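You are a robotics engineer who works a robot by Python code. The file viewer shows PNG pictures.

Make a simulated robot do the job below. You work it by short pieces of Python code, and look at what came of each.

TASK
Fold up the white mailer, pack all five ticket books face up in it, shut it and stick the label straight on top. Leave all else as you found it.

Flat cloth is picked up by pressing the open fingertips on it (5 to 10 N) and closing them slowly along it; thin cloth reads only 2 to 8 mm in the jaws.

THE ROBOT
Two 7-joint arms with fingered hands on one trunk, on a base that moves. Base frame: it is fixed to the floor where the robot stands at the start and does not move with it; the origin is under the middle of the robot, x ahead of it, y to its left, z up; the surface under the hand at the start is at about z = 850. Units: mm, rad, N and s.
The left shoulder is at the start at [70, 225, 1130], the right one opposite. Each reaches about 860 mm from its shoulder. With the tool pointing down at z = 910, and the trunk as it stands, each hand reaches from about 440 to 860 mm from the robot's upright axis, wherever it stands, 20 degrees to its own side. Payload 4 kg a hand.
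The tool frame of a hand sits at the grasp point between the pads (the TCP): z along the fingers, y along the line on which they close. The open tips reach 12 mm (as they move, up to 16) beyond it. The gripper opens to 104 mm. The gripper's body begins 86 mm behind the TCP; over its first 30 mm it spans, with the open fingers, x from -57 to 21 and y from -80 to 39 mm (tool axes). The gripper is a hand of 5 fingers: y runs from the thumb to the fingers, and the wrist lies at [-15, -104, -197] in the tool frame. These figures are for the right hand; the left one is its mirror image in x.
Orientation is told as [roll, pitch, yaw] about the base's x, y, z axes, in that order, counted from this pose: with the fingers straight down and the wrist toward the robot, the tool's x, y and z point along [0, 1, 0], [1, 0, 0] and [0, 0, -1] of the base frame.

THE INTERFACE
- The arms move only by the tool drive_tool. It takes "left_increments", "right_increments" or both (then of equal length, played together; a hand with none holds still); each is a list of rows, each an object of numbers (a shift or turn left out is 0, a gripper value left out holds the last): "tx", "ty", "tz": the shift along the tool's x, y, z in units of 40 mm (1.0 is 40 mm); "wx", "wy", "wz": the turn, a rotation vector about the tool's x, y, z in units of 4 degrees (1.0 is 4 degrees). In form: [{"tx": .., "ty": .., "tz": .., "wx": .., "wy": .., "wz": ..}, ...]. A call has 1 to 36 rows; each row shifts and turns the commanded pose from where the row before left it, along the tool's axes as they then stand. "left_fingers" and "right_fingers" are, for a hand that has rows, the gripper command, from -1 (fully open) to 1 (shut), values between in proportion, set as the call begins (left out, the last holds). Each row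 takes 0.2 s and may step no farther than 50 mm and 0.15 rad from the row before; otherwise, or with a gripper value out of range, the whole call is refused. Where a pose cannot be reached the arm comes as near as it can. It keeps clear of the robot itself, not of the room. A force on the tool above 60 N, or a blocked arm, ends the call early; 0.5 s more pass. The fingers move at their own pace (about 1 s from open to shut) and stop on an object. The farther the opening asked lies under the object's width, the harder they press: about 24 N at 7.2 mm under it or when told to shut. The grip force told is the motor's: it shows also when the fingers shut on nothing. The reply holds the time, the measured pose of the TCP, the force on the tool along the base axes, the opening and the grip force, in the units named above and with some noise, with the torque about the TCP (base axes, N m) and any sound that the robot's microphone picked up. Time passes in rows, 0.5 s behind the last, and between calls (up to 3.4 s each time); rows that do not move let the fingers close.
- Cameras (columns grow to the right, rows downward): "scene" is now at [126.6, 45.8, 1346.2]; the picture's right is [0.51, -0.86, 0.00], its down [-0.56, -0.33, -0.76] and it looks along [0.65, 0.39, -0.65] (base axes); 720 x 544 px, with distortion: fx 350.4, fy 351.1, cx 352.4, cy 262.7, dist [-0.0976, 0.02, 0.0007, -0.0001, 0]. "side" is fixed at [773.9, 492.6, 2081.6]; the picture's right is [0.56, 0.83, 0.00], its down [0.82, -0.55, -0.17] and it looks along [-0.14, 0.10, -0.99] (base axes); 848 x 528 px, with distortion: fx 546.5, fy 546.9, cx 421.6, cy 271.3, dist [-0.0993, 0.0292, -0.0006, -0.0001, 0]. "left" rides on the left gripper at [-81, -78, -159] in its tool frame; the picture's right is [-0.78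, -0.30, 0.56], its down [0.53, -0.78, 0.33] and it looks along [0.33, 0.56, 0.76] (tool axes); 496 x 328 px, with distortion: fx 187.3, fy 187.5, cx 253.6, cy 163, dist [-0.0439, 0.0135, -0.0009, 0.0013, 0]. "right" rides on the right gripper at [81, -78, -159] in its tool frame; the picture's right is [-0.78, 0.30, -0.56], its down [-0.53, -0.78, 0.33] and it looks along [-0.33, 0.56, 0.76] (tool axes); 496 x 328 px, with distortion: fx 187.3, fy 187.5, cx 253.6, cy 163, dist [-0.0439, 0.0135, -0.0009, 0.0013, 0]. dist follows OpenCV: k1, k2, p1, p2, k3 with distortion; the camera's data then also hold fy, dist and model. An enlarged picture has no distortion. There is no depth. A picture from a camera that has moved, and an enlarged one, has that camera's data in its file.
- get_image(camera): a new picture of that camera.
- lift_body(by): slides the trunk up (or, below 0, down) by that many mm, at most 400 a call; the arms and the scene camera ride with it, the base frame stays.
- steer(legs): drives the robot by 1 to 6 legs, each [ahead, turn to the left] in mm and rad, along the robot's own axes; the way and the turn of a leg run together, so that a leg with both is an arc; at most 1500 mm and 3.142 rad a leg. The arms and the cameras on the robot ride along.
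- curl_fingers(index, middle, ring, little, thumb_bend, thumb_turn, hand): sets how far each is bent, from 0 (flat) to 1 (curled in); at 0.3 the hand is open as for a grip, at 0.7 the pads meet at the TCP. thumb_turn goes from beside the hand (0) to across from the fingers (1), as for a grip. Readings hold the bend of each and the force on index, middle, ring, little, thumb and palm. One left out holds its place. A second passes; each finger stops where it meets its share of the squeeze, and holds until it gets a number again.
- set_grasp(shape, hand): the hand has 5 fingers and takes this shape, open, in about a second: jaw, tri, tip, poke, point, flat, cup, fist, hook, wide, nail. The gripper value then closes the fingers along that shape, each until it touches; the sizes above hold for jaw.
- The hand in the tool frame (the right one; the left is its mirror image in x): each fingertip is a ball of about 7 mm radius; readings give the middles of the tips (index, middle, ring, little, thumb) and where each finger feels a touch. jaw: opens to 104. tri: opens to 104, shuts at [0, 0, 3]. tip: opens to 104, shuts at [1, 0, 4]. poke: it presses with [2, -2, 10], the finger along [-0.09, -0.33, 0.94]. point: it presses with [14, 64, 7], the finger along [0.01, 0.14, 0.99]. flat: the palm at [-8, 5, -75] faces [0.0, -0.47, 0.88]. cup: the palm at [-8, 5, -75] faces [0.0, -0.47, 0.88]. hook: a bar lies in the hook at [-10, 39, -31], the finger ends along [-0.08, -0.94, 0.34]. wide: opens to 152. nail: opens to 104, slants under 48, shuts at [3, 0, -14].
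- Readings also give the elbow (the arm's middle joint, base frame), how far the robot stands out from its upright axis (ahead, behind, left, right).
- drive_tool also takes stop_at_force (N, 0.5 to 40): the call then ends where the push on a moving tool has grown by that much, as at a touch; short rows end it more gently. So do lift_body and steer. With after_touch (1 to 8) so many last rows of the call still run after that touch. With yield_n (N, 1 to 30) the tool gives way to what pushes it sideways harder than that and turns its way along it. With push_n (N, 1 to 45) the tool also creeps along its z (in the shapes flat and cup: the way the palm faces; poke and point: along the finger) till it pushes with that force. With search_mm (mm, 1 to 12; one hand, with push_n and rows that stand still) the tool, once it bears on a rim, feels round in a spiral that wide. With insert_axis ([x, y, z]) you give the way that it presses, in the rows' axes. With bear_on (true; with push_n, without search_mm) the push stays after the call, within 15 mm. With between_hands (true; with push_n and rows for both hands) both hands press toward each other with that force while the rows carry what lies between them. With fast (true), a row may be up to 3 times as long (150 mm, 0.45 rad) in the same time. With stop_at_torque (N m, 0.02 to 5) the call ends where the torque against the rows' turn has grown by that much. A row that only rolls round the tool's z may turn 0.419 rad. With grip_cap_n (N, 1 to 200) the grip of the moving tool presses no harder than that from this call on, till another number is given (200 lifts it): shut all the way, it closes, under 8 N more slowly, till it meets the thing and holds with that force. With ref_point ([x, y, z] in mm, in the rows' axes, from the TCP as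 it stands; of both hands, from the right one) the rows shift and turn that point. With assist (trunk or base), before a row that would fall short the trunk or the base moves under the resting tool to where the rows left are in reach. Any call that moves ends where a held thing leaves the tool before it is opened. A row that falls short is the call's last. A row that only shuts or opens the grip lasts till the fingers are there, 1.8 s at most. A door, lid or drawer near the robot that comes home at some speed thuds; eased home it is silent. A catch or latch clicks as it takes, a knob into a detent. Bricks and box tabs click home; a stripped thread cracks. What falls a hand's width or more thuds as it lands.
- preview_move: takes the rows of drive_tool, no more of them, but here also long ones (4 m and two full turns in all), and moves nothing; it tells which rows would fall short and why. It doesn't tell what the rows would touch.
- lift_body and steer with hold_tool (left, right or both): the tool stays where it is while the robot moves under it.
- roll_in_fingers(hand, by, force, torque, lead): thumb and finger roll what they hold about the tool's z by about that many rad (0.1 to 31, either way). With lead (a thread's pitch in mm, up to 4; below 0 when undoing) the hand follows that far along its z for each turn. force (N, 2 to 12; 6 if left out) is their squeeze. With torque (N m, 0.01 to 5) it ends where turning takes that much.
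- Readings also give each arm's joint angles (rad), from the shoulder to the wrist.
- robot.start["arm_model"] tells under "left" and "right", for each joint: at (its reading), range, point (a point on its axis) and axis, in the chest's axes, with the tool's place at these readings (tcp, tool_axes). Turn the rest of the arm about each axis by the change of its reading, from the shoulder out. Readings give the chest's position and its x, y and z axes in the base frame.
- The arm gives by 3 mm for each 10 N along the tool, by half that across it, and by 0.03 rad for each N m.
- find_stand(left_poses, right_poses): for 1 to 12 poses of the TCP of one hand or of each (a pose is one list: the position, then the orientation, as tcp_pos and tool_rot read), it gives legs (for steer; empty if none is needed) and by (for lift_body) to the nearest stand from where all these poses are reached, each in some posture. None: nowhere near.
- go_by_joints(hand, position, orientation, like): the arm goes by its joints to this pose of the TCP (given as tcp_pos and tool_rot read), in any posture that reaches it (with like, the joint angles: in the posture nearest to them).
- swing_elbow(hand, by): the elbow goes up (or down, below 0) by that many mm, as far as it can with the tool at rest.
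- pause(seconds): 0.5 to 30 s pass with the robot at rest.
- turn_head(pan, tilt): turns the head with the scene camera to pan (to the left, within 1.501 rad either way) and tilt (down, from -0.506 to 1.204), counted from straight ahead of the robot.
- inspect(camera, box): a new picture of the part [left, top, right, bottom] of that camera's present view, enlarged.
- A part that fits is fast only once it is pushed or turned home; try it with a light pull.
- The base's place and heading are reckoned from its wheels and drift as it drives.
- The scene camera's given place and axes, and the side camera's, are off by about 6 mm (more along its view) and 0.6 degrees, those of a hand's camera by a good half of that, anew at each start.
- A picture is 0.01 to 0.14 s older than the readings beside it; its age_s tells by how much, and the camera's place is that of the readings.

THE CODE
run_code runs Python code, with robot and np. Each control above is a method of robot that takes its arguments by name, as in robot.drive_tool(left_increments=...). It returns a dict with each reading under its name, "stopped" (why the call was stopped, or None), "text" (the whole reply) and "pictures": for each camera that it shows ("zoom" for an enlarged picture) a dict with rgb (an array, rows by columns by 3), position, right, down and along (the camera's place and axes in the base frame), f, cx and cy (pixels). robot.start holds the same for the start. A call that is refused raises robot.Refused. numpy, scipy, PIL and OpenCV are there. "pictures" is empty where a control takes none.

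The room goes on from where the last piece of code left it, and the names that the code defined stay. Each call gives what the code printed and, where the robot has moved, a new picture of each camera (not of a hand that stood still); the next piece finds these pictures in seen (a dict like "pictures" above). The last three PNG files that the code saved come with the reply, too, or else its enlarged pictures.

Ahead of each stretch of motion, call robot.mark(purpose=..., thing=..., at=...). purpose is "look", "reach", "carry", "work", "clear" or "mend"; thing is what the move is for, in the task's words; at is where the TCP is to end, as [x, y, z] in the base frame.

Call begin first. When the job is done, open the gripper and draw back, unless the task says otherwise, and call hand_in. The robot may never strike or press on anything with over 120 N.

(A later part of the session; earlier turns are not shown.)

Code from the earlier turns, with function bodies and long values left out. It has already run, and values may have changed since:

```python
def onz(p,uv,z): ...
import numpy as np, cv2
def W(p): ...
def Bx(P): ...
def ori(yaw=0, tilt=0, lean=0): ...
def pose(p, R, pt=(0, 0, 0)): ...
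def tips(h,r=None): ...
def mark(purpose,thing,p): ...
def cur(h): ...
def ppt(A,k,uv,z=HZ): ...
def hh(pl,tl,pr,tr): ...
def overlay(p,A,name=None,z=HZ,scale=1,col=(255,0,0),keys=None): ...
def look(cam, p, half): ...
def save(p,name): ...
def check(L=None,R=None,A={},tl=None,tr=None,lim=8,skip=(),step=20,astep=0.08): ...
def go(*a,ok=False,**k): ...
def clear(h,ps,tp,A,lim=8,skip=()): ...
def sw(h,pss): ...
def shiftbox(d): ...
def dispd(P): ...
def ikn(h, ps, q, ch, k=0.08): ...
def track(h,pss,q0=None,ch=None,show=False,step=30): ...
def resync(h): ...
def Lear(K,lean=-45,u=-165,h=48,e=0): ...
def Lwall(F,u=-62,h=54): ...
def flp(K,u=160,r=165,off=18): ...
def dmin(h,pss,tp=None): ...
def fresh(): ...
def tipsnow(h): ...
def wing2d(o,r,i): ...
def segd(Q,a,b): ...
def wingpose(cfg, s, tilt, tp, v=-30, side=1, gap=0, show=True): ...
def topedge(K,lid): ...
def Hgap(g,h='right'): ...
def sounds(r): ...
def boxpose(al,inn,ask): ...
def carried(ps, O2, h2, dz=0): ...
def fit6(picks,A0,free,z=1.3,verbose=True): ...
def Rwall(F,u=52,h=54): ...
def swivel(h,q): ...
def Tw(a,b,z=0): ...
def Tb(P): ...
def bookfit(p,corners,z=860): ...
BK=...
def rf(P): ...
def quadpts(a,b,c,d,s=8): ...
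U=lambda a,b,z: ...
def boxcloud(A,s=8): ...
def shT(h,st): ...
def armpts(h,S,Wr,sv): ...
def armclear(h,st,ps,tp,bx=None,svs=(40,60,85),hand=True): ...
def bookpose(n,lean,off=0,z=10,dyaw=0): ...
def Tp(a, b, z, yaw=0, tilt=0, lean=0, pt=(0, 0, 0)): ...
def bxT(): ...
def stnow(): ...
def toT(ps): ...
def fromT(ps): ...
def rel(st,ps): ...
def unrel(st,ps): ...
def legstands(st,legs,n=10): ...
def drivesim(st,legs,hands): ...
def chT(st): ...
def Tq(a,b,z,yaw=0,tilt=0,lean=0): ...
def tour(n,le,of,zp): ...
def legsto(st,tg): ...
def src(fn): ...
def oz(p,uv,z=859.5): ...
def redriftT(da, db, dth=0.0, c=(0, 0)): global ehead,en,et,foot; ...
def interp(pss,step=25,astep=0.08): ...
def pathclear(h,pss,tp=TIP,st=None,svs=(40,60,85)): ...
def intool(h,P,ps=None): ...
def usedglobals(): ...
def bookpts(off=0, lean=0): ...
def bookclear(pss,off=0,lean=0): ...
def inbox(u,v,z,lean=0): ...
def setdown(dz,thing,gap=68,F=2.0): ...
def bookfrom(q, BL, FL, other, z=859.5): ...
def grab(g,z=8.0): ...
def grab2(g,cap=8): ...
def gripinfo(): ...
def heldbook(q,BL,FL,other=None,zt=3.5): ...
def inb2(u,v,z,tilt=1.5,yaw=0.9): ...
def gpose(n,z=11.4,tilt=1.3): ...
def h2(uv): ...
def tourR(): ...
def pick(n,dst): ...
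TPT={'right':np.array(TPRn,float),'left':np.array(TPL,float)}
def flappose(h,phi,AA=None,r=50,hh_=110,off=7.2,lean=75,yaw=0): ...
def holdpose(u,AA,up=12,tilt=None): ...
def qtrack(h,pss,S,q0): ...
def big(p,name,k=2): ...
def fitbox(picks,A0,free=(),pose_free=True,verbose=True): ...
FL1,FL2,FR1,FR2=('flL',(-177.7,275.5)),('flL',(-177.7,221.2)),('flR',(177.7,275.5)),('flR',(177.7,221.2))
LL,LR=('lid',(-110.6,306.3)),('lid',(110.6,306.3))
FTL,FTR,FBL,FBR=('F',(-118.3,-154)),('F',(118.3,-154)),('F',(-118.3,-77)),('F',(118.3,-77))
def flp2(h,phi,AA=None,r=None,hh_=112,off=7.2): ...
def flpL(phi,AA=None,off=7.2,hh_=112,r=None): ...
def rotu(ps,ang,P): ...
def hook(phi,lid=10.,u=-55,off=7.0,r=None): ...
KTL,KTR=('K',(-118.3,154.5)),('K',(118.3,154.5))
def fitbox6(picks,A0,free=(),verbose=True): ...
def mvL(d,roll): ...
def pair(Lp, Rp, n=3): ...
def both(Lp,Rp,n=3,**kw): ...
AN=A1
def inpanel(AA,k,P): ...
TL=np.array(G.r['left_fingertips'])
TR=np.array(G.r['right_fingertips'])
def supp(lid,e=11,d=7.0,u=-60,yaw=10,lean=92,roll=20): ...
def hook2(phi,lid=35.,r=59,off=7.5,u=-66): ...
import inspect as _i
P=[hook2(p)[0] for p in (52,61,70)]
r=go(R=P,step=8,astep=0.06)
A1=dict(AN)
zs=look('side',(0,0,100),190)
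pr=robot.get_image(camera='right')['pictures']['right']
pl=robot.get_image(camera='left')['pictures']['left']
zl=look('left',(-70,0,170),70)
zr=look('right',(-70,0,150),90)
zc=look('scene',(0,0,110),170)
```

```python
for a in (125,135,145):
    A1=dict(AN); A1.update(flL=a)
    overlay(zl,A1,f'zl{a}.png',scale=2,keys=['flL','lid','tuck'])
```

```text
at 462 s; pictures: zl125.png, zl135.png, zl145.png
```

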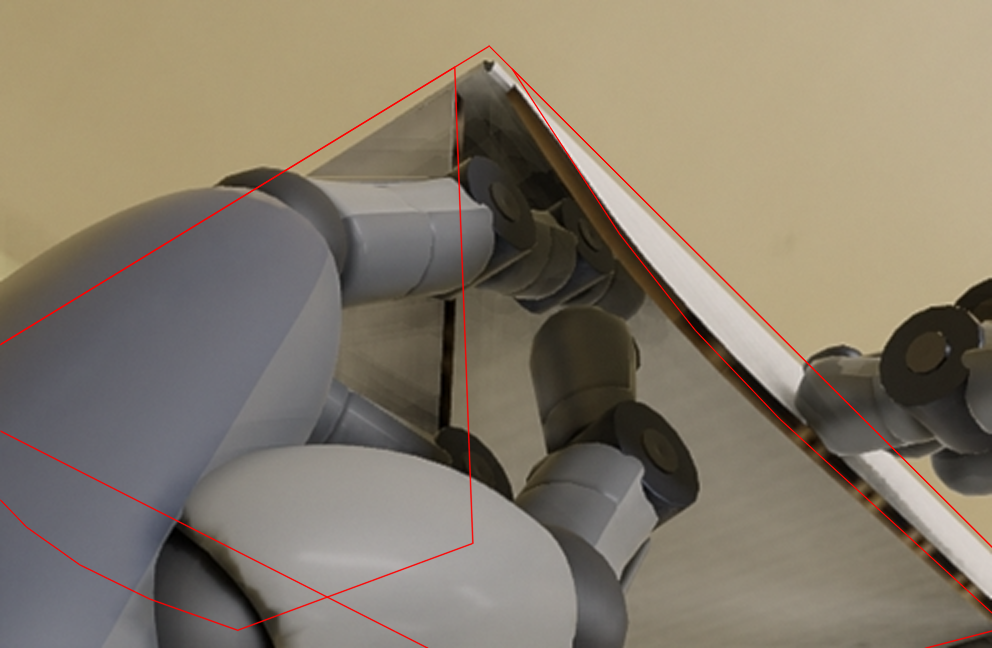

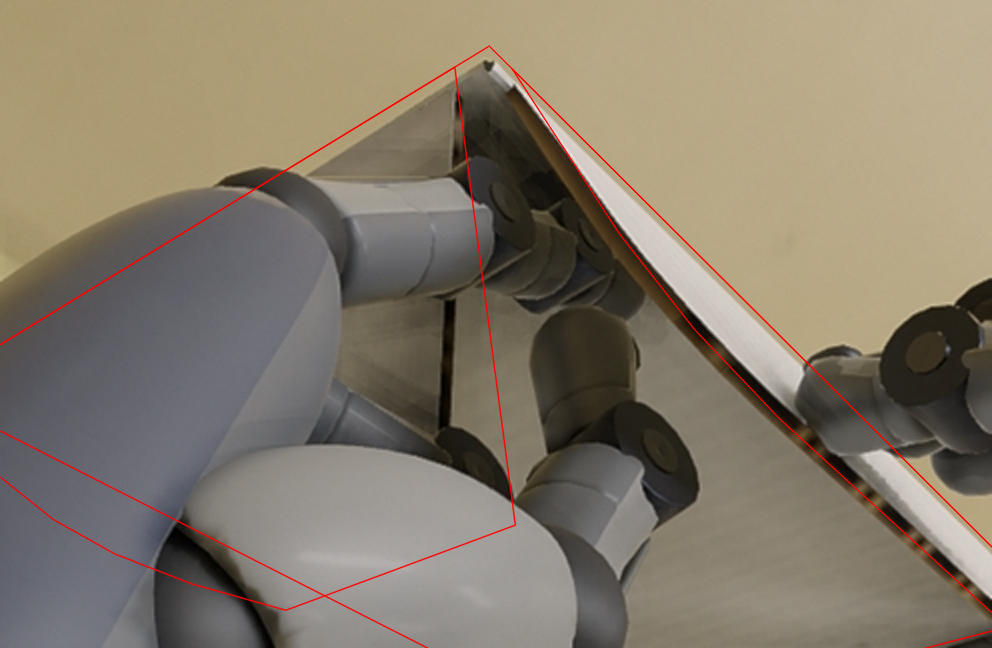

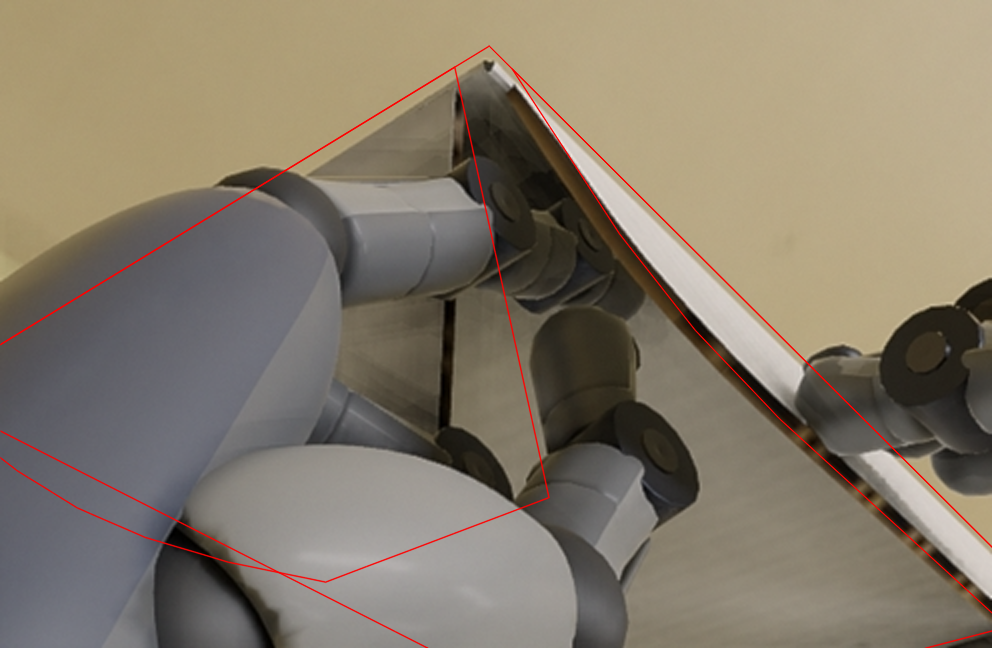

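```python
AN.update(flL=118)
TL=np.array(r['left_finger tips']) if 'left_finger tips' in r else TL
print([k for k in r.keys()])
from scipy.spatial.transform import Rotation as Rot
pl_=cur('left'); pr_=cur('right')
def rotax(ps,ax,ang,P):
    Q=Rot.from_rotvec(np.array(ax)/np.linalg.norm(ax)*np.radians(ang)).as_matrix()
    return (P+Q@(ps[0]-P), Q@ps[1])
tipL=pl_[0]+pl_[1]@TL[0]
wr=pl_[0]+pl_[1]@np.array([15,-104,-197])
print(tipL,wr, TL)
for ang in (0,10,20,30,-10):
    for au in (0,8):
        ps=rotax(pl_,tipL-wr,ang,tipL)
        ps=rotax(ps,[1,0,0],au,tipL)
        for ph in (80,):
            A1=dict(AN); A1.update(tuck=ph)
            print(ang,au,ph,'thumb',np.round(ps[0]+ps[1]@TL[4]),'clear',clear('left',ps,TL,A1,lim=6),'hh',hh(ps,TL,hook2(ph+6)[0],TR))
```

```text
['stopped', 'text', 'time', 'left_tcp_pos', 'left_tool_rot', 'left_ft_force', 'left_moment', 'left_finger_gap', 'left_gripper_force', 'left_shape', 'left_bend', 'left_finger forces', 'left_fingertips', 'left_touch', 'left_joint angles', 'left_elbow', 'right_tcp_pos', 'right_tool_rot', 'right_ft_force', 'right_moment', 'right_finger_gap', 'right_gripper_force', 'right_shape', 'right_bend', 'right_finger forces', 'right_fingertips', 'right_touch', 'right_joint angles', 'right_elbow', "right joints allow a turn about the tool's z of", 'trunk travel left (down, up)', 'robot x, y, heading', 'stands out', 'chest position', 'chest axes', 'head pan, tilt', 'pictures']
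[-60.    -6.19 191.3 ] [-225.97 -175.05   91.11] [[-14.5  57.2   1.1]
 [ 10.5  -6.6 -56.6]
 [ 24.7  -9.6 -62.2]
 [ 37.4  -9.7 -66.9]
 [-18.5  31.  -26.8]]
0 0 80 thumb [-83. -36. 184.] clear {('middle1', 'flL'): -7.0, ('index1', 'flL'): -6.4, ('middle2', 'flL'): -6.0, ('indexT', 'lid'): -3.5, ('ring1', 'flL'): -2.9, ('thumbT', 'tuck'): -2.7, ('th2', 'tuck'): -2.7} hh (10.2, 'th2', 'indexT')
0 8 80 thumb [-83. -35. 180.] clear {('middle1', 'flL'): -10.4, ('middle2', 'flL'): -9.4, ('index1', 'flL'): -8.6, ('ring1', 'flL'): -4.9, ('ring2', 'flL'): -3.9, ('indexT', 'lid'): -3.5, ('index3', 'lid'): -2.4} hh (14.2, 'th2', 'indexT')
10 0 80 thumb [-82. -37. 183.] clear {('middle1', 'flL'): -8.2, ('middle2', 'flL'): -7.2, ('indexT', 'lid'): -3.5, ('index1', 'flL'): -3.3, ('index3', 'lid'): -2.4, ('thumbT', 'tuck'): -2.2, ('th2', 'tuck'): -2.2} hh (10.5, 'th2', 'indexT')
10 8 80 thumb [-82. -35. 179.] clear {('middle1', 'flL'): -9.5, ('middle2', 'flL'): -8.5, ('index1', 'flL'): -5.3, ('indexT', 'lid'): -3.5, ('ring1', 'flL'): -2.9, ('index3', 'lid'): -2.4, ('ring2', 'flL'): -1.9} hh (14.5, 'th2', 'indexT')
20 0 80 thumb [-81. -37. 182.] clear {('middle1', 'flL'): -6.8, ('middle2', 'flL'): -5.8, ('indexT', 'lid'): -3.5, ('index1', 'tuck'): -2.9, ('index3', 'lid'): -2.4, ('index2', 'tuck'): -1.6, ('thumbT', 'tuck'): -1.5} hh (11.0, 'th2', 'indexT')
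20 8 80 thumb [-81. -35. 178.] clear {('middle1', 'flL'): -8.2, ('middle2', 'flL'): -7.2, ('indexT', 'lid'): -3.5, ('index3', 'lid'): -2.3, ('index1', 'flL'): -1.9, ('index1', 'tuck'): -0.7, ('ring1', 'flL'): -0.7} hh (15.1, 'th2', 'indexT')
30 0 80 thumb [-80. -37. 181.] clear {('index1', 'tuck'): -6.2, ('middle1', 'flL'): -5.4, ('index2', 'tuck'): -4.5, ('middle2', 'flL'): -4.4, ('indexT', 'lid'): -3.5, ('index3', 'lid'): -2.4, ('thumbT', 'tuck'): -0.5} hh (11.7, 'th2', 'indexT')
30 8 80 thumb [-80. -36. 176.] clear {('middle1', 'flL'): -6.8, ('middle2', 'flL'): -5.8, ('indexT', 'lid'): -3.5, ('index1', 'tuck'): -3.5, ('index2', 'tuck'): -2.5, ('index3', 'lid'): -2.2, ('index2', 'lid'): -0.0} hh (15.5, 'th2', 'indexT')
-10 0 80 thumb [-84. -35. 184.] clear {('index1', 'flL'): -9.2, ('middle1', 'flL'): -3.7, ('indexT', 'lid'): -3.5, ('ring1', 'flL'): -3.2, ('thumbT', 'tuck'): -2.9, ('th1', 'tuck'): -2.9, ('th2', 'tuck'): -2.9} hh (10.4, 'th2', 'indexT')
-10 8 80 thumb [-84. -34. 180.] clear {('index1', 'flL'): -9.8, ('middle1', 'flL'): -9.4, ('middle2', 'flL'): -8.4, ('ring1', 'flL'): -6.6, ('ring2', 'flL'): -5.6, ('indexT', 'lid'): -3.5, ('index3', 'lid'): -2.4} hh (14.0, 'th2', 'indexT')
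at 462 s; pictures: none, as the robot has not moved
```

```python
TL=np.array(r['left_fingertips']); TR=np.array(r['right_fingertips']); print(TL,TR)
print(r['left_touch'],r['right_touch'])
def flapfree(ps,A,tl):
    # smallest flap angle >=92 with no deep penetration
    for a in range(92,150,2):
        A1=dict(A); A1['flL']=a
        c=clear('left',ps,tl,A1,lim=3)
        if all(v>-4 for k,v in c.items() if k[1]=='flL'): return a
    return None
A2=dict(AN); A2.update(lid=36,tuck=72)
for d in [(0,0,0),(-3,-10,-4),(-6,-20,-8),(-10,-30,-11),(-18,-40,-14),(-32,-48,-16),(-50,-52,-16),(-70,-52,-14),(-80,-45,0)]:
    ps=(pl_[0]+np.array(d),pl_[1])
    a=flapfree(ps,A2,TL)
    A3=dict(A2); A3['flL']=a or 118
    print(d,a,clear('left',ps,TL,A3,lim=8),hh(ps,TL,hook2(78)[0],TR))
```

```text
[[-14.   63.4  -1.3]
 [ 10.5  -6.6 -56.6]
 [ 24.7  -9.6 -62.2]
 [ 37.4  -9.7 -66.9]
 [-18.5  31.  -26.8]] [[  5.8  50.4   4.6]
 [-11.9  59.    4.1]
 [-28.   60.7   0.3]
 [-43.2  57.2 -18.6]
 [  0.  -59.8   1.7]]
[[-18.9, 68.7, 4.6], None, None, None, None] [[6.3, 48.8, 8.4], None, None, None, None]
(0, 0, 0) None {('index1', 'flL'): -8.2, ('index3', 'lid'): -7.5, ('indexT', 'lid'): -7.2, ('middle1', 'flL'): -7.0, ('middle2', 'flL'): -6.0, ('index2', 'lid'): -4.9, ('index2', 'flL'): -3.3} (15.1, 'th2', 'indexT')
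(-3, -10, -4) 104 {('ring1', 'flL'): -3.2, ('middle1', 'flL'): -3.2, ('index1', 'flL'): -2.9, ('index2', 'flL'): -1.7, ('ring2', 'flL'): 0.5, ('little1', 'flL'): 0.7, ('indexT', 'lid'): 1.7} (14.3, 'th2', 'indexT')
(-6, -20, -8) 92 {('middle1', 'flL'): 0.4, ('index1', 'flL'): 2.8, ('ring1', 'flL'): 3.5, ('thumbT', 'tuck'): 3.7, ('th2', 'tuck'): 3.7, ('index2', 'flL'): 3.8, ('index2', 'tuck'): 5.8} (14.2, 'th2', 'indexT')
(-10, -30, -11) 92 {('thumbT', 'tuck'): 3.6, ('th2', 'tuck'): 3.6, ('index2', 'tuck'): 5.8, ('indexT', 'tuck'): 5.8, ('index3', 'tuck'): 6.0, ('index1', 'flL'): 7.3, ('index1', 'tuck'): 7.4} (17.9, 'th2', 'indexT')
(-18, -40, -14) 92 {('index2', 'tuck'): 5.7, ('indexT', 'tuck'): 5.7, ('index3', 'tuck'): 5.9, ('thumbT', 'tuck'): 6.8, ('th2', 'tuck'): 6.8} (16.8, 'indexT', 'indexT')
(-32, -48, -16) 92 {('indexT', 'tuck'): 5.3, ('index2', 'tuck'): 5.5, ('index3', 'tuck'): 5.5} (22.2, 'indexT', 'indexT')
(-50, -52, -16) 92 {('indexT', 'tuck'): 6.5} (36.8, 'indexT', 'indexT')
(-70, -52, -14) 92 {} (55.5, 'indexT', 'indexT')
(-80, -45, 0) 92 {} (65.7, 'indexT', 'indexT')
at 462 s; pictures: none, as the robot has not moved
```

```python
A2=dict(AN); A2.update(lid=0,tuck=0)
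print(ppt(A2,'lid',(0,306.3),0),ppt(A2,'lid',(0,306.3),1),ppt(A2,'lid',(0,306.3),10),ppt(A2,'lid',(0,154.5),0))
A2.update(lid=90,tuck=90)
print(ppt(A2,'lid',(0,306.3),0),ppt(A2,'tuck',(0,377),0),ppt(A2,'tuck',(0,377),2.7),ppt(A2,'F',(0,-154),0),ppt(A2,'F',(0,-154),2.7))
print(np.round(ori(10,0,92),2)); print(np.round(ori(30,0,0),2)); print(np.round(ori(0,30,0),2)); print(np.round(ori(0,0,30),2))
for ph in (64,70,80): 
    h=hook2(ph)[0]; tp=h[0]+h[1]@TR[0]; print(ph,tp,inpanel(dict(AN,tuck=ph,lid=35),'tuck',tp))
tp=pr_[0]+pr_[1]@TR[0]; print(tp,inpanel(AN,'tuck',tp))
tp=pl_[0]+pl_[1]@TL[0]; print(tp,inpanel(AN,'lid',tp))
```

```text
[  0.    82.   230.25] [  0.    81.   230.27] [  0.    72.   230.42] [ 0.   79.35 78.47]
[  0.   -73.41  82.14] [  0.   -75.66  10.47] [  0.   -72.96  10.42] [  0.   -79.96  77.95] [  0.   -77.26  78.02]
[[ 0.03 -0.17 -0.98]
 [ 0.01  0.98 -0.17]
 [ 1.    0.    0.03]]
[[-0.87 -0.5   0.  ]
 [-0.5   0.87  0.  ]
 [ 0.    0.   -1.  ]]
[[-1.    0.    0.  ]
 [ 0.    0.87  0.5 ]
 [ 0.    0.5  -0.87]]
[[-0.87  0.   -0.5 ]
 [ 0.    1.    0.  ]
 [ 0.5   0.   -0.87]]
64 [-66.   -66.19 204.89] [-66.  365.3  -7.8]
70 [-66.   -65.92 198.65] [-66.  365.3  -7.8]
80 [-66.   -64.03 188.42] [-66.  365.3  -7.9]
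[-67.1  -66.24 199.03] [-67.1 363.7  -4.2]
[-63.42  -0.64 192.7 ] [-63.4 293.4   0.2]
at 462 s; pictures: none, as the robot has not moved
```

```python
big(pl,'pl.png'); big(pr,'pr.png')
zs=look('side',(0,0,110),150); save(zs,'zs.png')
```

```text
at 462 s; pictures: pl.png, pr.png, zs.png
```

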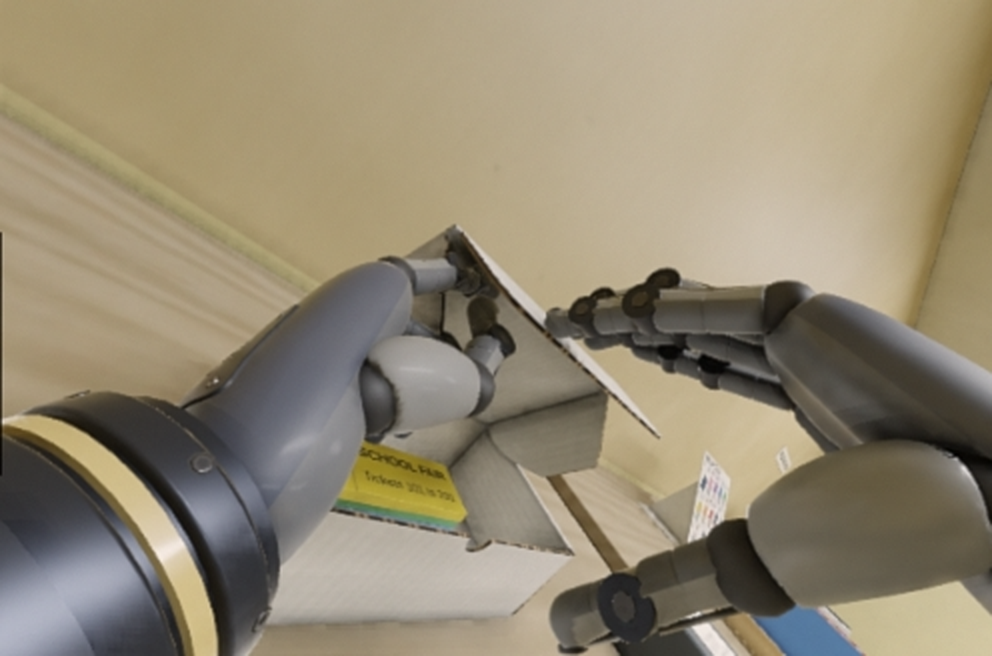

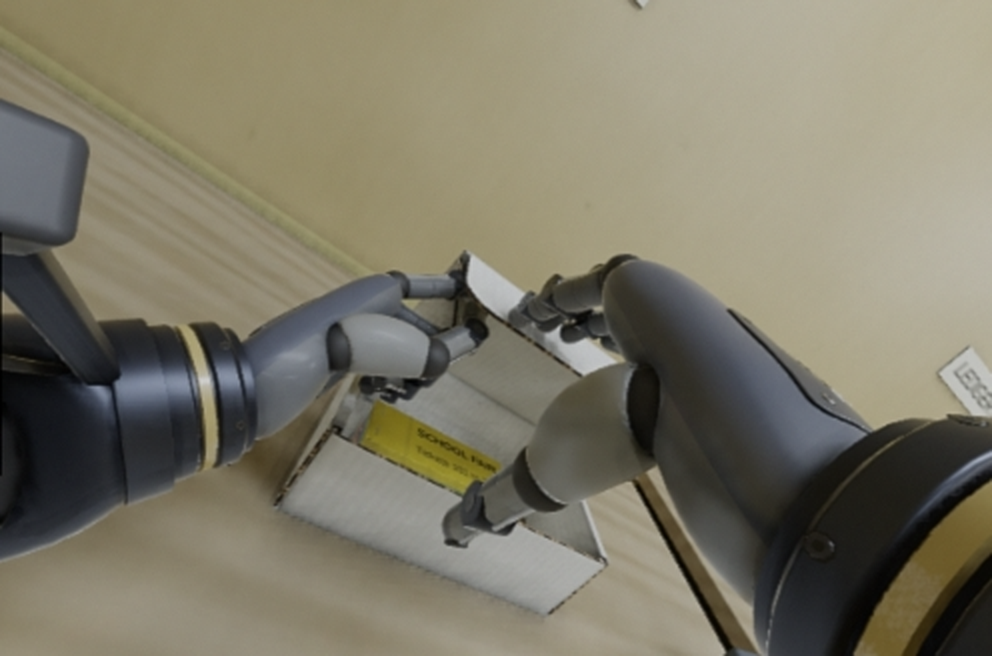

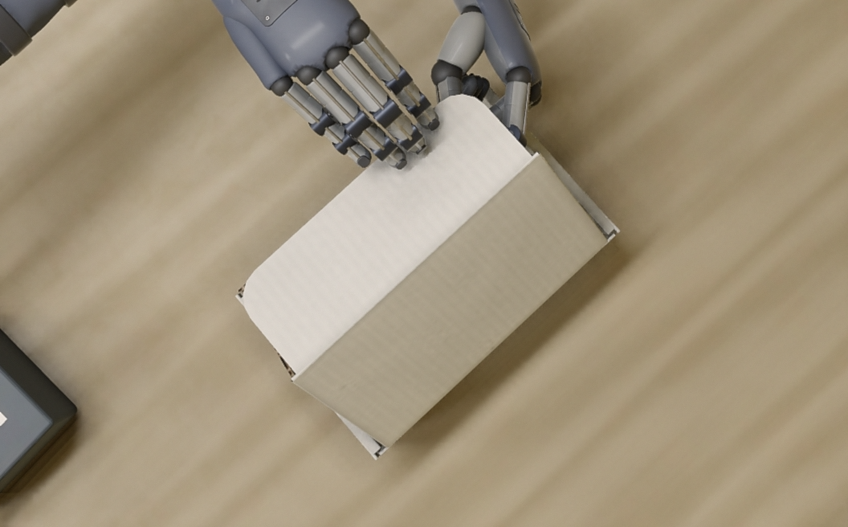

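```python
print(h2((100,100)))
picks=[(zc,*LL,(259,214)),(zc,*LR,(467,221)),(zc,*FTR,(472,344)),(zc,*FBR,(469,379)),(zc,*KTR,(472,240)),
(zs,*LL,(538,153)),(zs,*LR,(292,379)),(zs,*KTL,(618,232)),(zs,*KTR,(377,458)),(zs,*FTR,(237,296)),
(zl,*LL,(243,32)),(pl,*FTR,h2((572,553))),(pl,*FBR,h2((514,614))),(pl,*FR1,h2((596,466))),(pl,*FR2,h2((545,476))),
(pr,*LL,h2((464,252))),(pr,*FBL,h2((278,508))),(pr,*FTR,h2((606,564))),(pr,*FBR,h2((547,615))),(pr,*FTL,h2((330,432)))]
d,A=fitbox(picks,AN,free=('lid','flR'))
print(d,A)
```

```text
(49.75, 49.75)
d [ 4.43  4.61 -0.55] {'lid': np.float64(35.1), 'flR': np.float64(94.4)} res [1.6 2.2 2.8 2.2 2.7 2.  3.8 4.9 1.  0.5 3.3 5.4 2.1 3.  1.5 2.4 1.3 4.2 5.5 2.3]
[ 4.43  4.61 -0.55] {'F': np.float64(88.53981712178964), 'K': 89.0, 'lid': np.float64(35.14336838677347), 'FeR': 90, 'KeR': 90, 'oR': 90, 'iR': 180, 'FeL': 90, 'KeL': 90, 'oL': 90, 'iL': 180, 'flR': np.float64(94.40460946254568), 'flL': 118, 'tuck': 64}
at 462 s; pictures: none, as the robot has not moved
```

```python
shiftbox(d); AN.update(lid=35.1,flR=92)
pl_=cur('left'); pr_=cur('right'); print(pl_[0],pr_[0])
def mtip(h,r,i=0):
    return tips(h,r)[i]
tpR=mtip('right',r); tpL=mtip('left',r)
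for ph in (60,62,64,66): print(ph,inpanel(dict(AN,tuck=ph),'tuck',tpR))
print(inpanel(AN,'lid',tpL))
overlay(pl,AN,'o2.png',scale=2,keys=['lid','tuck','flR','flL','F'])
TL0=TPT['left'].copy()
def lidpress(th,e=22,u=-78,R=None,off=7.0):
    A=dict(AN,lid=th)
    return pose(ppt(A,'lid',(u,306.3-e),-off),R,TL0[0])
def hook3(th,ph,rr,tilt,u=-70,off=7.5):
    A=dict(AN,lid=th,tuck=ph)
    return pose(ppt(A,'tuck',(u,306.3+rr),-off),ori(0,tilt,0),TR[0])
print(np.degrees(np.arctan2(pr_[1][1,2],-pr_[1][2,2])))
```

```text
[-54.52 -59.37 158.35] [ -64.65 -113.16  170.35]
60 [-70.  371.5  -2.4]
62 [-70.  371.4  -4.6]
64 [-70.  371.1  -6.9]
66 [-70.  370.8  -9.2]
[-67.  296.2   9.2]
39.74231240043794
at 462 s; pictures: o2.png
```

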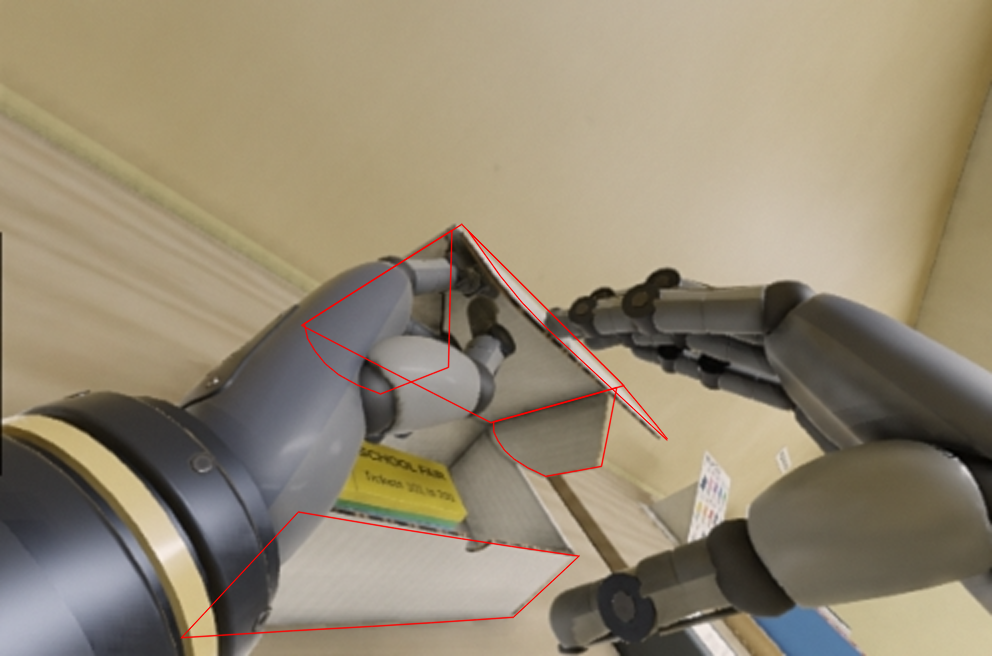

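```python
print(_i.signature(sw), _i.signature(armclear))
def rdist(Ra,Rb): return np.degrees(np.linalg.norm(Rot.from_matrix(Ra.T@Rb).as_rotvec()))
res=[]
shL=np.array(r['chest position']); print(shL, r['chest axes'])
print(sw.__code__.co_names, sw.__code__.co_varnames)
```

```text
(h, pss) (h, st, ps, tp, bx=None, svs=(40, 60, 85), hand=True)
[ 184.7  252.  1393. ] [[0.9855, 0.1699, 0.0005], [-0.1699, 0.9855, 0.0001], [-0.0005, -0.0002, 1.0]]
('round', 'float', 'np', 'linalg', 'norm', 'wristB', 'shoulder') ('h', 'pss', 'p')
at 462 s; pictures: none, as the robot has not moved
```

```python
stages=[(35,77,70,60,45),(37,95,68,55,55),(45,110,60,50,62),(56,112,45,46,66),(68,108,32,42,68)]  # th,ph,e,r,tiltR
res=[]
for yaw in (-20,-35,-50,-65,-80):
  for tilt in (-10,0,12,25):
    for lean in (-40,-25,-10,5,20,35):
        R=ori(yaw,tilt,lean); m=99; who=None; rch=0; mh=999
        for th,ph,e,rr,tR in stages[::2]+[(90,90,20,None,None)]:
            A=dict(AN,lid=th,tuck=ph,flL=92)
            ps=lidpress(th,e,-84,R)
            c=clear('left',ps,TL0,A,lim=15)
            c={k:v for k,v in c.items() if k[0] not in('indexT','index3')}
            if c:
                k=min(c,key=c.get)
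                if c[k]<m: m=c[k]; who=(th,k)
            rch=max(rch,sw('left',[ps])[0])
            if m<0: break
            if rr: mh=min(mh,hh(ps,TL0,hook3(th,ph,rr,tR),TR)[0])
        if m>=1 and rch<600: res.append((round(rdist(R,pl_[1])),yaw,tilt,lean,m,who,rch,mh))
for x in sorted(res)[:30]: print(x)
```

```text
(117, -65, -10, 5, 1.9, (35, ('thumbT', 'lid')), 593, 45.1)
at 462 s; pictures: none, as the robot has not moved
```

```python
import time
t0=time.time()
res=[]
for e0 in (25,45,65):
 for u in (-84,-98):
  best=[]
  for rv in [Rot.random(1,random_state=i).as_rotvec()[0] for i in range(0)]: pass
  rng=np.random.default_rng(0)
  for it in range(260):
        v=rng.normal(size=3); v/=np.linalg.norm(v); ang=np.radians(rng.uniform(15,100))
        R=Rot.from_rotvec(v*ang).as_matrix()@pl_[1]
        ps=lidpress(35,e0,u,R)
        if sw('left',[ps])[0]>595: continue
        if (ps[0]+ps[1]@np.array([15,-104,-197]))[2]<130: continue
        m=99; who=None; mh=999; rch=0
        for th,ph,e,rr,tR in [(35,77,e0,60,45),(50,110,(e0+25)/2,48,62),(68,108,25,42,68)]:
            A=dict(AN,lid=th,tuck=ph,flL=92)
            ps=lidpress(th,e,u,R)
            c=clear('left',ps,TL0,A,lim=15)
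            c={k:v for k,v in c.items() if k[0] not in('indexT','index3')}
            if c:
                k=min(c,key=c.get)
                if c[k]<m: m=c[k]; who=(th,k)
            rch=max(rch,sw('left',[ps])[0])
            if m<1: break
            mh=min(mh,hh(ps,TL0,hook3(th,ph,rr,tR),TR)[0])
        if m>=1 and rch<600 and mh>15: best.append((round(np.degrees(ang)),m,who,rch,mh,np.round(R[:,2],2),np.round(R[:,1],2)))
  best.sort(key=lambda x:x[0])
  print(e0,u,len(best),time.time()-t0)
  for b in best[:4]: print('   ',b)
```

```text
25 -84 14 1.1557073593139648
    (64, 4.6, (35, ('thumbT', 'lid')), 591, 42.2, array([ 0.68, -0.47, -0.57]), array([ 0.36,  0.88, -0.3 ]))
    (65, 3.2, (35, ('index2', 'lid')), 511, 42.2, array([ 0.67, -0.23, -0.71]), array([ 0.02,  0.96, -0.29]))
    (76, 2.8, (35, ('index2', 'lid')), 541, 42.2, array([ 0.88, -0.26, -0.4 ]), array([-0.13,  0.69, -0.71]))
    (80, 6.9, (35, ('index2', 'lid')), 574, 42.2, array([ 0.53, -0.53, -0.66]), array([ 0.17,  0.83, -0.53]))
25 -98 16 2.350491523742676
    (51, 1.4, (35, ('index2', 'lid')), 572, 47.2, array([ 0.73, -0.13, -0.67]), array([0.35, 0.91, 0.2 ]))
    (64, 5.0, (35, ('index2', 'lid')), 595, 47.2, array([ 0.68, -0.47, -0.57]), array([ 0.36,  0.88, -0.3 ]))
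    (65, 3.2, (35, ('index2', 'lid')), 514, 47.2, array([ 0.67, -0.23, -0.71]), array([ 0.02,  0.96, -0.29]))
    (70, 5.2, (35, ('index2', 'lid')), 588, 47.2, array([ 0.48, -0.33, -0.81]), array([ 0.56,  0.83, -0.  ]))
45 -84 3 3.0257186889648438
    (80, 6.4, (35, ('middle1', 'lid')), 590, 42.2, array([ 0.53, -0.53, -0.66]), array([ 0.17,  0.83, -0.53]))
    (91, 3.2, (35, ('middle1', 'lid')), 594, 42.2, array([ 0.49, -0.57, -0.66]), array([-0.02,  0.75, -0.66]))
    (99, 2.7, (35, ('middle1', 'tuck')), 530, 32.6, array([ 0.47, -0.16, -0.87]), array([-0.68,  0.56, -0.47]))
45 -98 7 3.815577268600464
    (51, 1.4, (35, ('index2', 'lid')), 590, 47.2, array([ 0.73, -0.13, -0.67]), array([0.35, 0.91, 0.2 ]))
    (76, 2.8, (35, ('index2', 'lid')), 559, 47.2, array([ 0.88, -0.26, -0.4 ]), array([-0.13,  0.69, -0.71]))
    (80, 6.9, (35, ('index2', 'lid')), 592, 47.2, array([ 0.53, -0.53, -0.66]), array([ 0.17,  0.83, -0.53]))
    (84, 3.2, (35, ('th2', 'lid')), 523, 47.2, array([ 0.44, -0.32, -0.84]), array([-0.15,  0.9 , -0.42]))
65 -84 0 4.352360248565674
65 -98 2 4.941033601760864
    (76, 2.8, (35, ('index2', 'lid')), 575, 47.2, array([ 0.88, -0.26, -0.4 ]), array([-0.13,  0.69, -0.71]))
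    (90, 4.0, (35, ('middle1', 'lid')), 595, 47.2, array([ 0.74, -0.4 , -0.54]), array([-0.25,  0.59, -0.77]))
at 462 s; pictures: none, as the robot has not moved
```

```python
def frameZY(z,y):
    z=np.array(z,float); z/=np.linalg.norm(z); y=np.array(y,float); y-=z*(y@z); y/=np.linalg.norm(y)
    return np.c_[np.cross(y,z),y,z]
RLp=frameZY((0.66,-0.33,-0.67),(0.2,0.92,-0.27))
print(rdist(RLp,pl_[1]))
for th,ph,e,u in [(35,77,34,-90),(38,77,34,-90),(45,105,30,-88),(68,108,24,-86),(90,90,20,-86)]:
    A=dict(AN,lid=th,tuck=ph,flL=92); ps=lidpress(th,e,u,RLp)
    print(th,sw('left',[ps]),clear('left',ps,TL0,A,lim=9))
def hook4(th,ph,rr,tilt=40,u=-70,off=7.0,tr=None):
    tr=TR if tr is None else tr
    A=dict(AN,lid=th,tuck=ph); R=ori(0,tilt,0)
    ps=pose(ppt(A,'tuck',(u,306.3+rr),-off),R,tr[0])
    zz=[inpanel(A,'tuck',ps[0]+R@t)[2] for t in tr[:3]]
    ex=max(zz)+off
    n=ppt(A,'tuck',(u,340),1)-ppt(A,'tuck',(u,340),0)
    return (ps[0]-n*ex,R)
def slerp(Ra,Rb,t): return Ra@Rot.from_rotvec(t*Rot.from_matrix(Ra.T@Rb).as_rotvec()).as_matrix()
R_0=pl_[1]; tip0=pl_[0]+R_0@TL0[0]; print(tip0)
A2=dict(AN,lid=35.5,tuck=75,flL=92)
pre=lidpress(35,34,-90,RLp,off=20)
tp_pre=pre[0]+RLp@TL0[0]; print(tp_pre)
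Lw=[(tip0+np.array((-5,-21,-12)),0),(tip0+np.array((-15,-37,-19)),0),(tip0+np.array((-36,-46,-22)),0.05),(tip0+np.array((-64,-44,-16)),0.2),
    (np.array((-143,-25,195.)),0.5),(np.array((-130,12,208.)),0.85),(np.array((-105,32,198.)),1),(tp_pre,1)]
Lp=[pose(p,slerp(R_0,RLp,t),TL0[0]) for p,t in Lw]
Rh=hook4(35,79,61); print(Rh[0]-pr_[0])
for p in Lp: print(np.round(p[0]),sw('left',[p]),clear('left',p,TL0,A2,lim=9),hh(p,TL0,Rh,TR))
print(check(L=Lp,A=A2,tl=TL0,lim=4))
```

```text
63.65647535105926
35 [553] {('thumbT', 'lid'): -1.0, ('th2', 'lid'): -1.0, ('indexT', 'lid'): 0.0, ('th2', 'tuck'): 0.3, ('thumbT', 'tuck'): 0.3, ('index3', 'lid'): 1.4, ('th2', 'flL'): 3.2}
38 [549] {('indexT', 'lid'): -0.0, ('thumbT', 'lid'): 0.9, ('th2', 'lid'): 0.9, ('index3', 'lid'): 1.5, ('th2', 'tuck'): 1.9, ('thumbT', 'tuck'): 1.9, ('index2', 'lid'): 4.4}
45 [538] {('indexT', 'lid'): 0.0, ('index3', 'lid'): 1.8, ('index2', 'lid'): 5.2, ('thumbT', 'lid'): 6.3, ('th2', 'lid'): 6.3, ('th2', 'tuck'): 6.5, ('thumbT', 'tuck'): 6.5}
68 [523] {('indexT', 'lid'): 0.0, ('index3', 'lid'): 2.3, ('index2', 'lid'): 6.9}
90 [533] {('indexT', 'lid'): 0.0, ('index3', 'lid'): 2.4, ('index2', 'lid'): 7.4}
[-66.77  -6.18 191.99]
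[-90.    29.89 187.89]
[  0.45   5.79 -11.36]
[-60. -80. 146.] [599] {('thumbT', 'tuck'): 3.4, ('th2', 'tuck'): 3.4, ('index1', 'flL'): 5.4, ('index2', 'flL'): 6.4, ('index2', 'tuck'): 7.4, ('middle1', 'flL'): 7.5, ('indexT', 'tuck'): 7.7} (13.1, 'th2', 'indexT')
[-70. -96. 139.] [597] {('index2', 'tuck'): 8.6, ('indexT', 'tuck'): 9.0} (15.5, 'indexT', 'indexT')
[ -93. -107.  137.] [590] {('indexT', 'tuck'): 8.8, ('index3', 'tuck'): 8.9} (25.7, 'indexT', 'indexT')
[-128. -107.  147.] [571] {} (49.9, 'indexT', 'indexT')
[-152.  -86.  177.] [544] {} (69.9, 'indexT', 'indexT')
[-149.  -49.  207.] [546] {} (86.3, 'indexT', 'indexT')
[-127.  -28.  205.] [562] {} (87.1, 'th2', 'indexT')
[-112.  -30.  195.] [560] {} (70.6, 'th1', 'indexT')
18 hands (20.2, 'th2', 'indexT', 0) [(('left', 'th2', 'tuck'), (2.5, 0)), (('left', 'thumbT', 'tuck'), (2.5, 0)), (('left', 'middle1', 'flL'), (3.2, 0)), (('left', 'index1', 'flL'), (4.0, 0))]
None
at 462 s; pictures: none, as the robot has not moved
```

```python
pre=lidpress(35,28,-90,RLp,off=21)
Lp[-1]=pre
Lp[-2]=pose(np.array((-106,28,204.)),RLp,TL0[0])
mark('work','white mailer lid tuck',Rh[0])
r=go(R=[Rh],step=6)
tpR=tips('right',r)[0]; print(tpR, r['left_finger forces'], r['left_ft_force'])
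for ph in (70,74,78): print(ph,inpanel(dict(AN,tuck=ph),'tuck',tpR))
ok=r['stopped'] is None and 1.5<r['right_finger forces'][0]<9
if ok:
    mark('reach','white mailer lid',pre[0])
    r=go(L=Lp,step=24,astep=0.13)
    print(tips('right',r)[:3], r['right_finger forces'], r['right_ft_force'])
```

```text
t 462.7 stopped: None
right tcp [ -64.62 -108.95  161.7 ] F [-0.77 -1.81  3.8 ] ff [3.8, 0.1, 0.0, 0.0, 0.0, 0.0] gap 100.7 err [-0.42 -1.57  2.71]
[-69.51 -67.68 190.32] [2.2, 0.6, 0.0, 0.0, 0.5, 0.0] [-1.3, 0.1, -2.1]
70 [-69.5 368.8  -0.4]
74 [-69.5 368.5  -4.7]
78 [-69.5 368.   -9.1]
t 466.6 stopped: None
left tcp [-110.59  -32.09  199.7 ] F [-0.2   0.74  0.6 ] ff [0.0, 0.1, 0.1, 0.0, 0.0, 0.0] gap 0.2 err [ 1.24  0.38 -1.1 ]
[[-69.51 -67.29 187.71]
 [-51.62 -60.37 194.91]
 [-35.49 -61.42 198.82]] [2.6, 0.0, 0.0, 0.0, 0.1, 0.0] [-1.5, 0.3, 2.7]
at 467 s; pictures: scene, right, left, side
```

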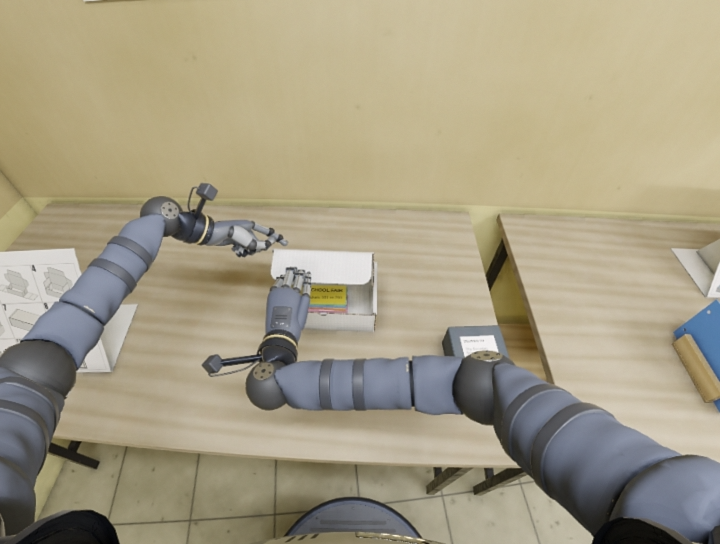

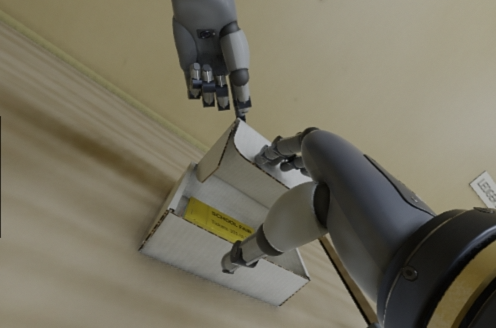

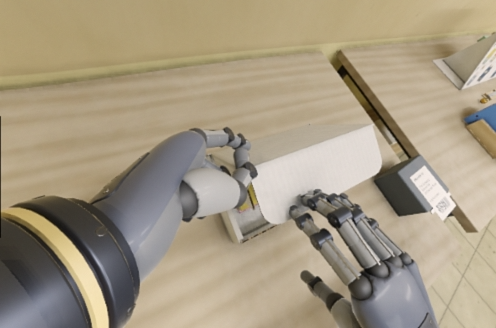

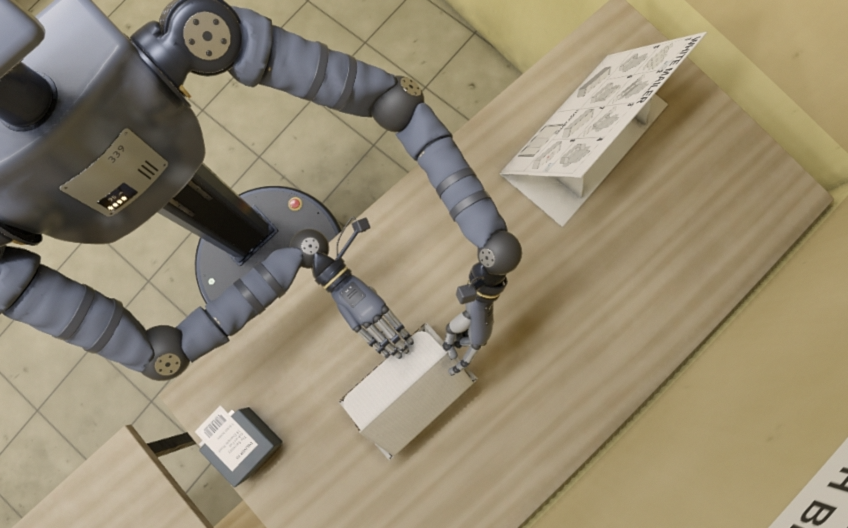

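```python
AN.update(tuck=74,flL=92,lid=36)
zr=look('right',(-60,0,120),130); save(zr,'zr.png')
zs=look('side',(0,0,110),150); save(zs,'zs.png')
zc=look('scene',(0,0,110),170); save(zc,'zc.png')
```

```text
at 467 s; pictures: zr.png, zs.png, zc.png
```

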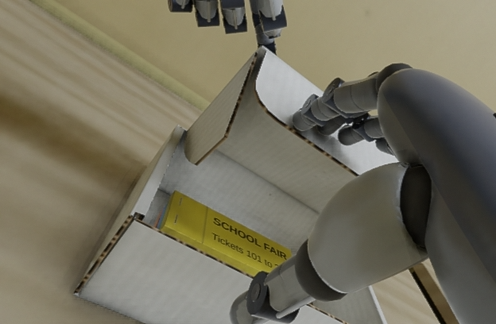

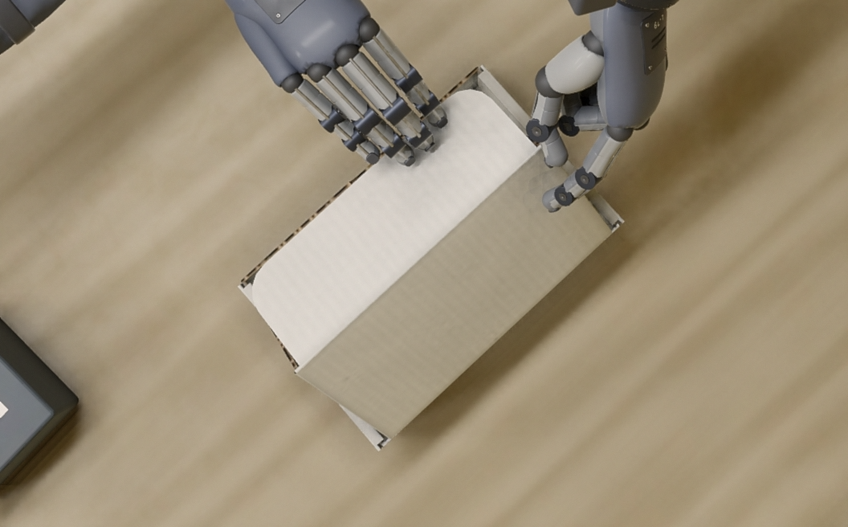

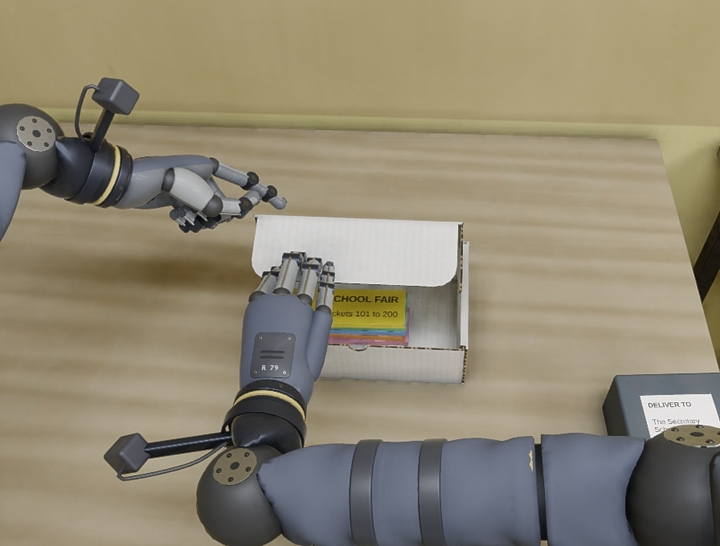

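```python
picks=[(zc,*LL,(255,215)),(zc,*LR,(463,223)),(zc,*FTR,(467,347)),(zc,*FBR,(464,382)),(zc,*KTR,(468,242)),
(zs,*LR,(296,372)),(zs,*KTL,(623,222)),(zs,*KTR,(380,448)),(zs,*FTR,(239,286)),(zs,*FTL,(481,66)),
(zr,*LL,(262,47)),(zr,*FBL,(77,294)),(zr,*FTL,(135,213)),(zr,*FL1,(226,134)),(zr,*FL2,(196,164)),(zr,*KTL,(179,127))]
d,A=fitbox(picks,AN,free=('lid','flL'))
tpR=tips('right',r)[0]
for ph in (70,74,78): print(ph,inpanel(dict(A,tuck=ph),'tuck',tpR))
overlay(zr,dict(A,tuck=76),'o3.png',scale=2,keys=['lid','tuck','flL','F','oL','iL'])
```

```text
d [-1.47  0.87 -0.32] {'lid': np.float64(34.3), 'flL': np.float64(100.9)} res [1.6 0.5 3.8 3.3 3.6 2.5 4.6 1.7 2.4 4.  1.5 2.  4.  1.6 0.3 1.6]
70 [-69.5 371.    3.9]
74 [-69.5 371.   -0.7]
78 [-69.5 370.8  -5.2]
at 467 s; pictures: o3.png
```

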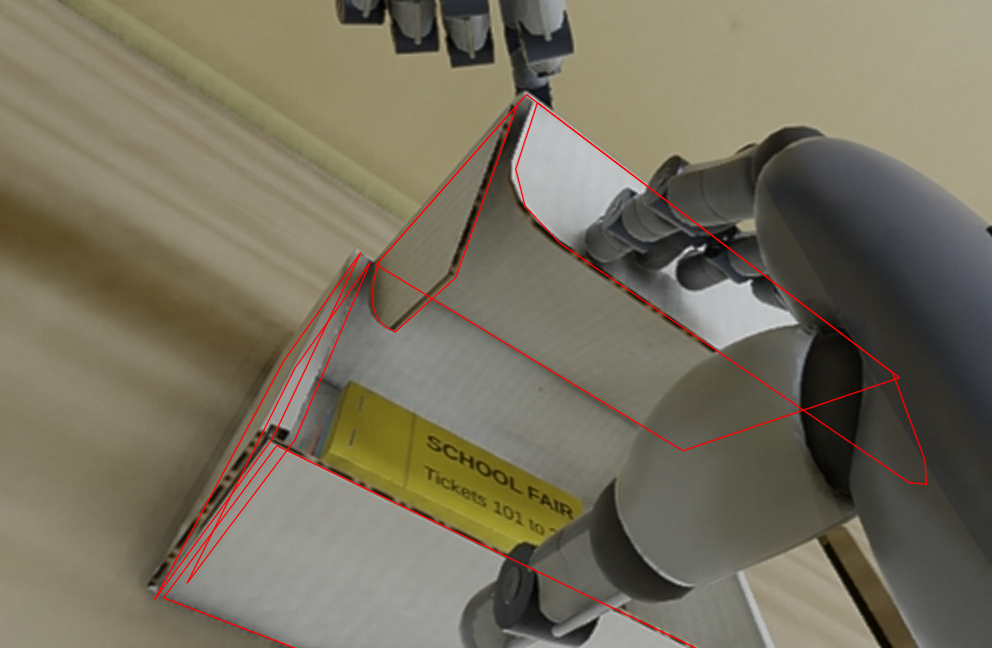

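```python
shiftbox(d); AN.update(lid=34.3,flL=100.9,tuck=78)
print(BK if not hasattr(BK,'shape') else BK)
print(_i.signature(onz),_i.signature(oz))
z2=look('right',(-90,0,44),60); big(z2,'z2.png')
print(ppt(dict(AN,lid=90),'flL',(-177.7,250),0),ppt(dict(AN,lid=90),'flL',(-177.7,250),2.7))
```

```text
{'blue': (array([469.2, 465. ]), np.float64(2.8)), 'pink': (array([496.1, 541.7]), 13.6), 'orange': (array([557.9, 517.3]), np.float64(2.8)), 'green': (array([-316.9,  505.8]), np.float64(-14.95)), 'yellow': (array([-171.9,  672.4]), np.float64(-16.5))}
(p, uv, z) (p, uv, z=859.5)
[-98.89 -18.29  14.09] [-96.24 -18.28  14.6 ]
at 467 s; pictures: z2.png
```

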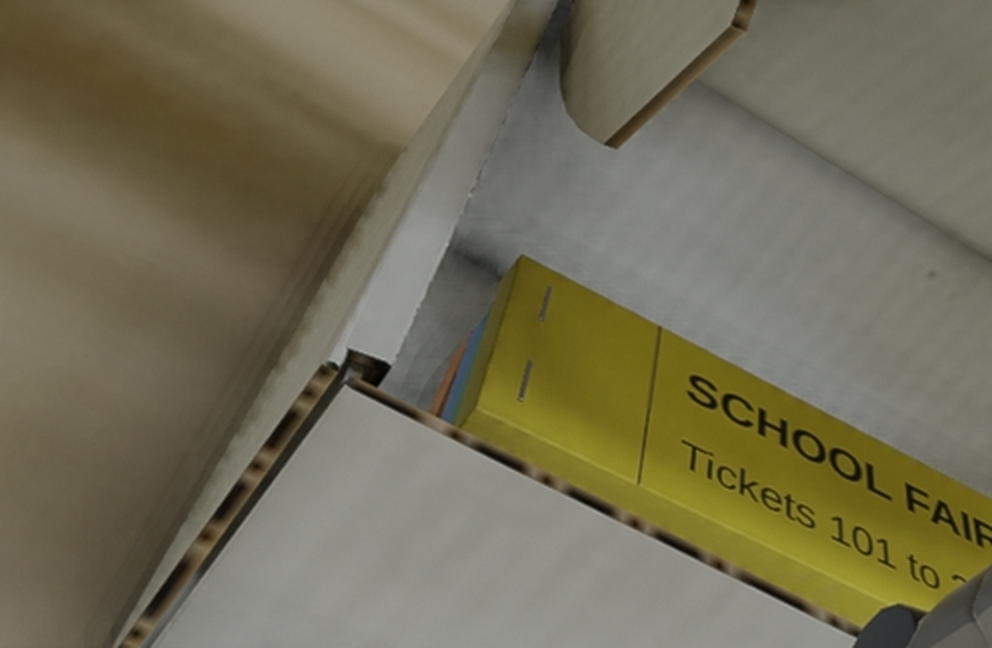

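```python
def onzb(p,px,zb):
    zz=W((0,0,zb))[2]
    return Bx(onz(p,px,zz))
for px,zb in [((522,256),44),((476,405),44),((460,422),36),((445,415),27),((430,412),18),((468,337),18),((487,312),27),((395,367),80.5),((352,386),78)]:
    print(px,np.round(onzb(z2,h2(px),zb),1))
print(onzb(zc,(407,292),44),onzb(zc,(406,327),44))
```

```text
(522, 256) [-92.1  23.5  44. ]
(476, 405) [-90.8 -27.6  44. ]
(460, 422) [-90.5 -23.8  36. ]
(445, 415) [-91.4 -12.6  27. ]
(430, 412) [-92.3  -2.6  18. ]
(468, 337) [-90.5  25.4  18. ]
(487, 312) [-90.7  24.   27. ]
(395, 367) [-114.   -75.1   80.5]
(352, 386) [-118.   -79.8   78. ]
[47.94 22.94 44.  ] [ 49.73 -29.25  44.  ]
at 467 s; pictures: none, as the robot has not moved
```

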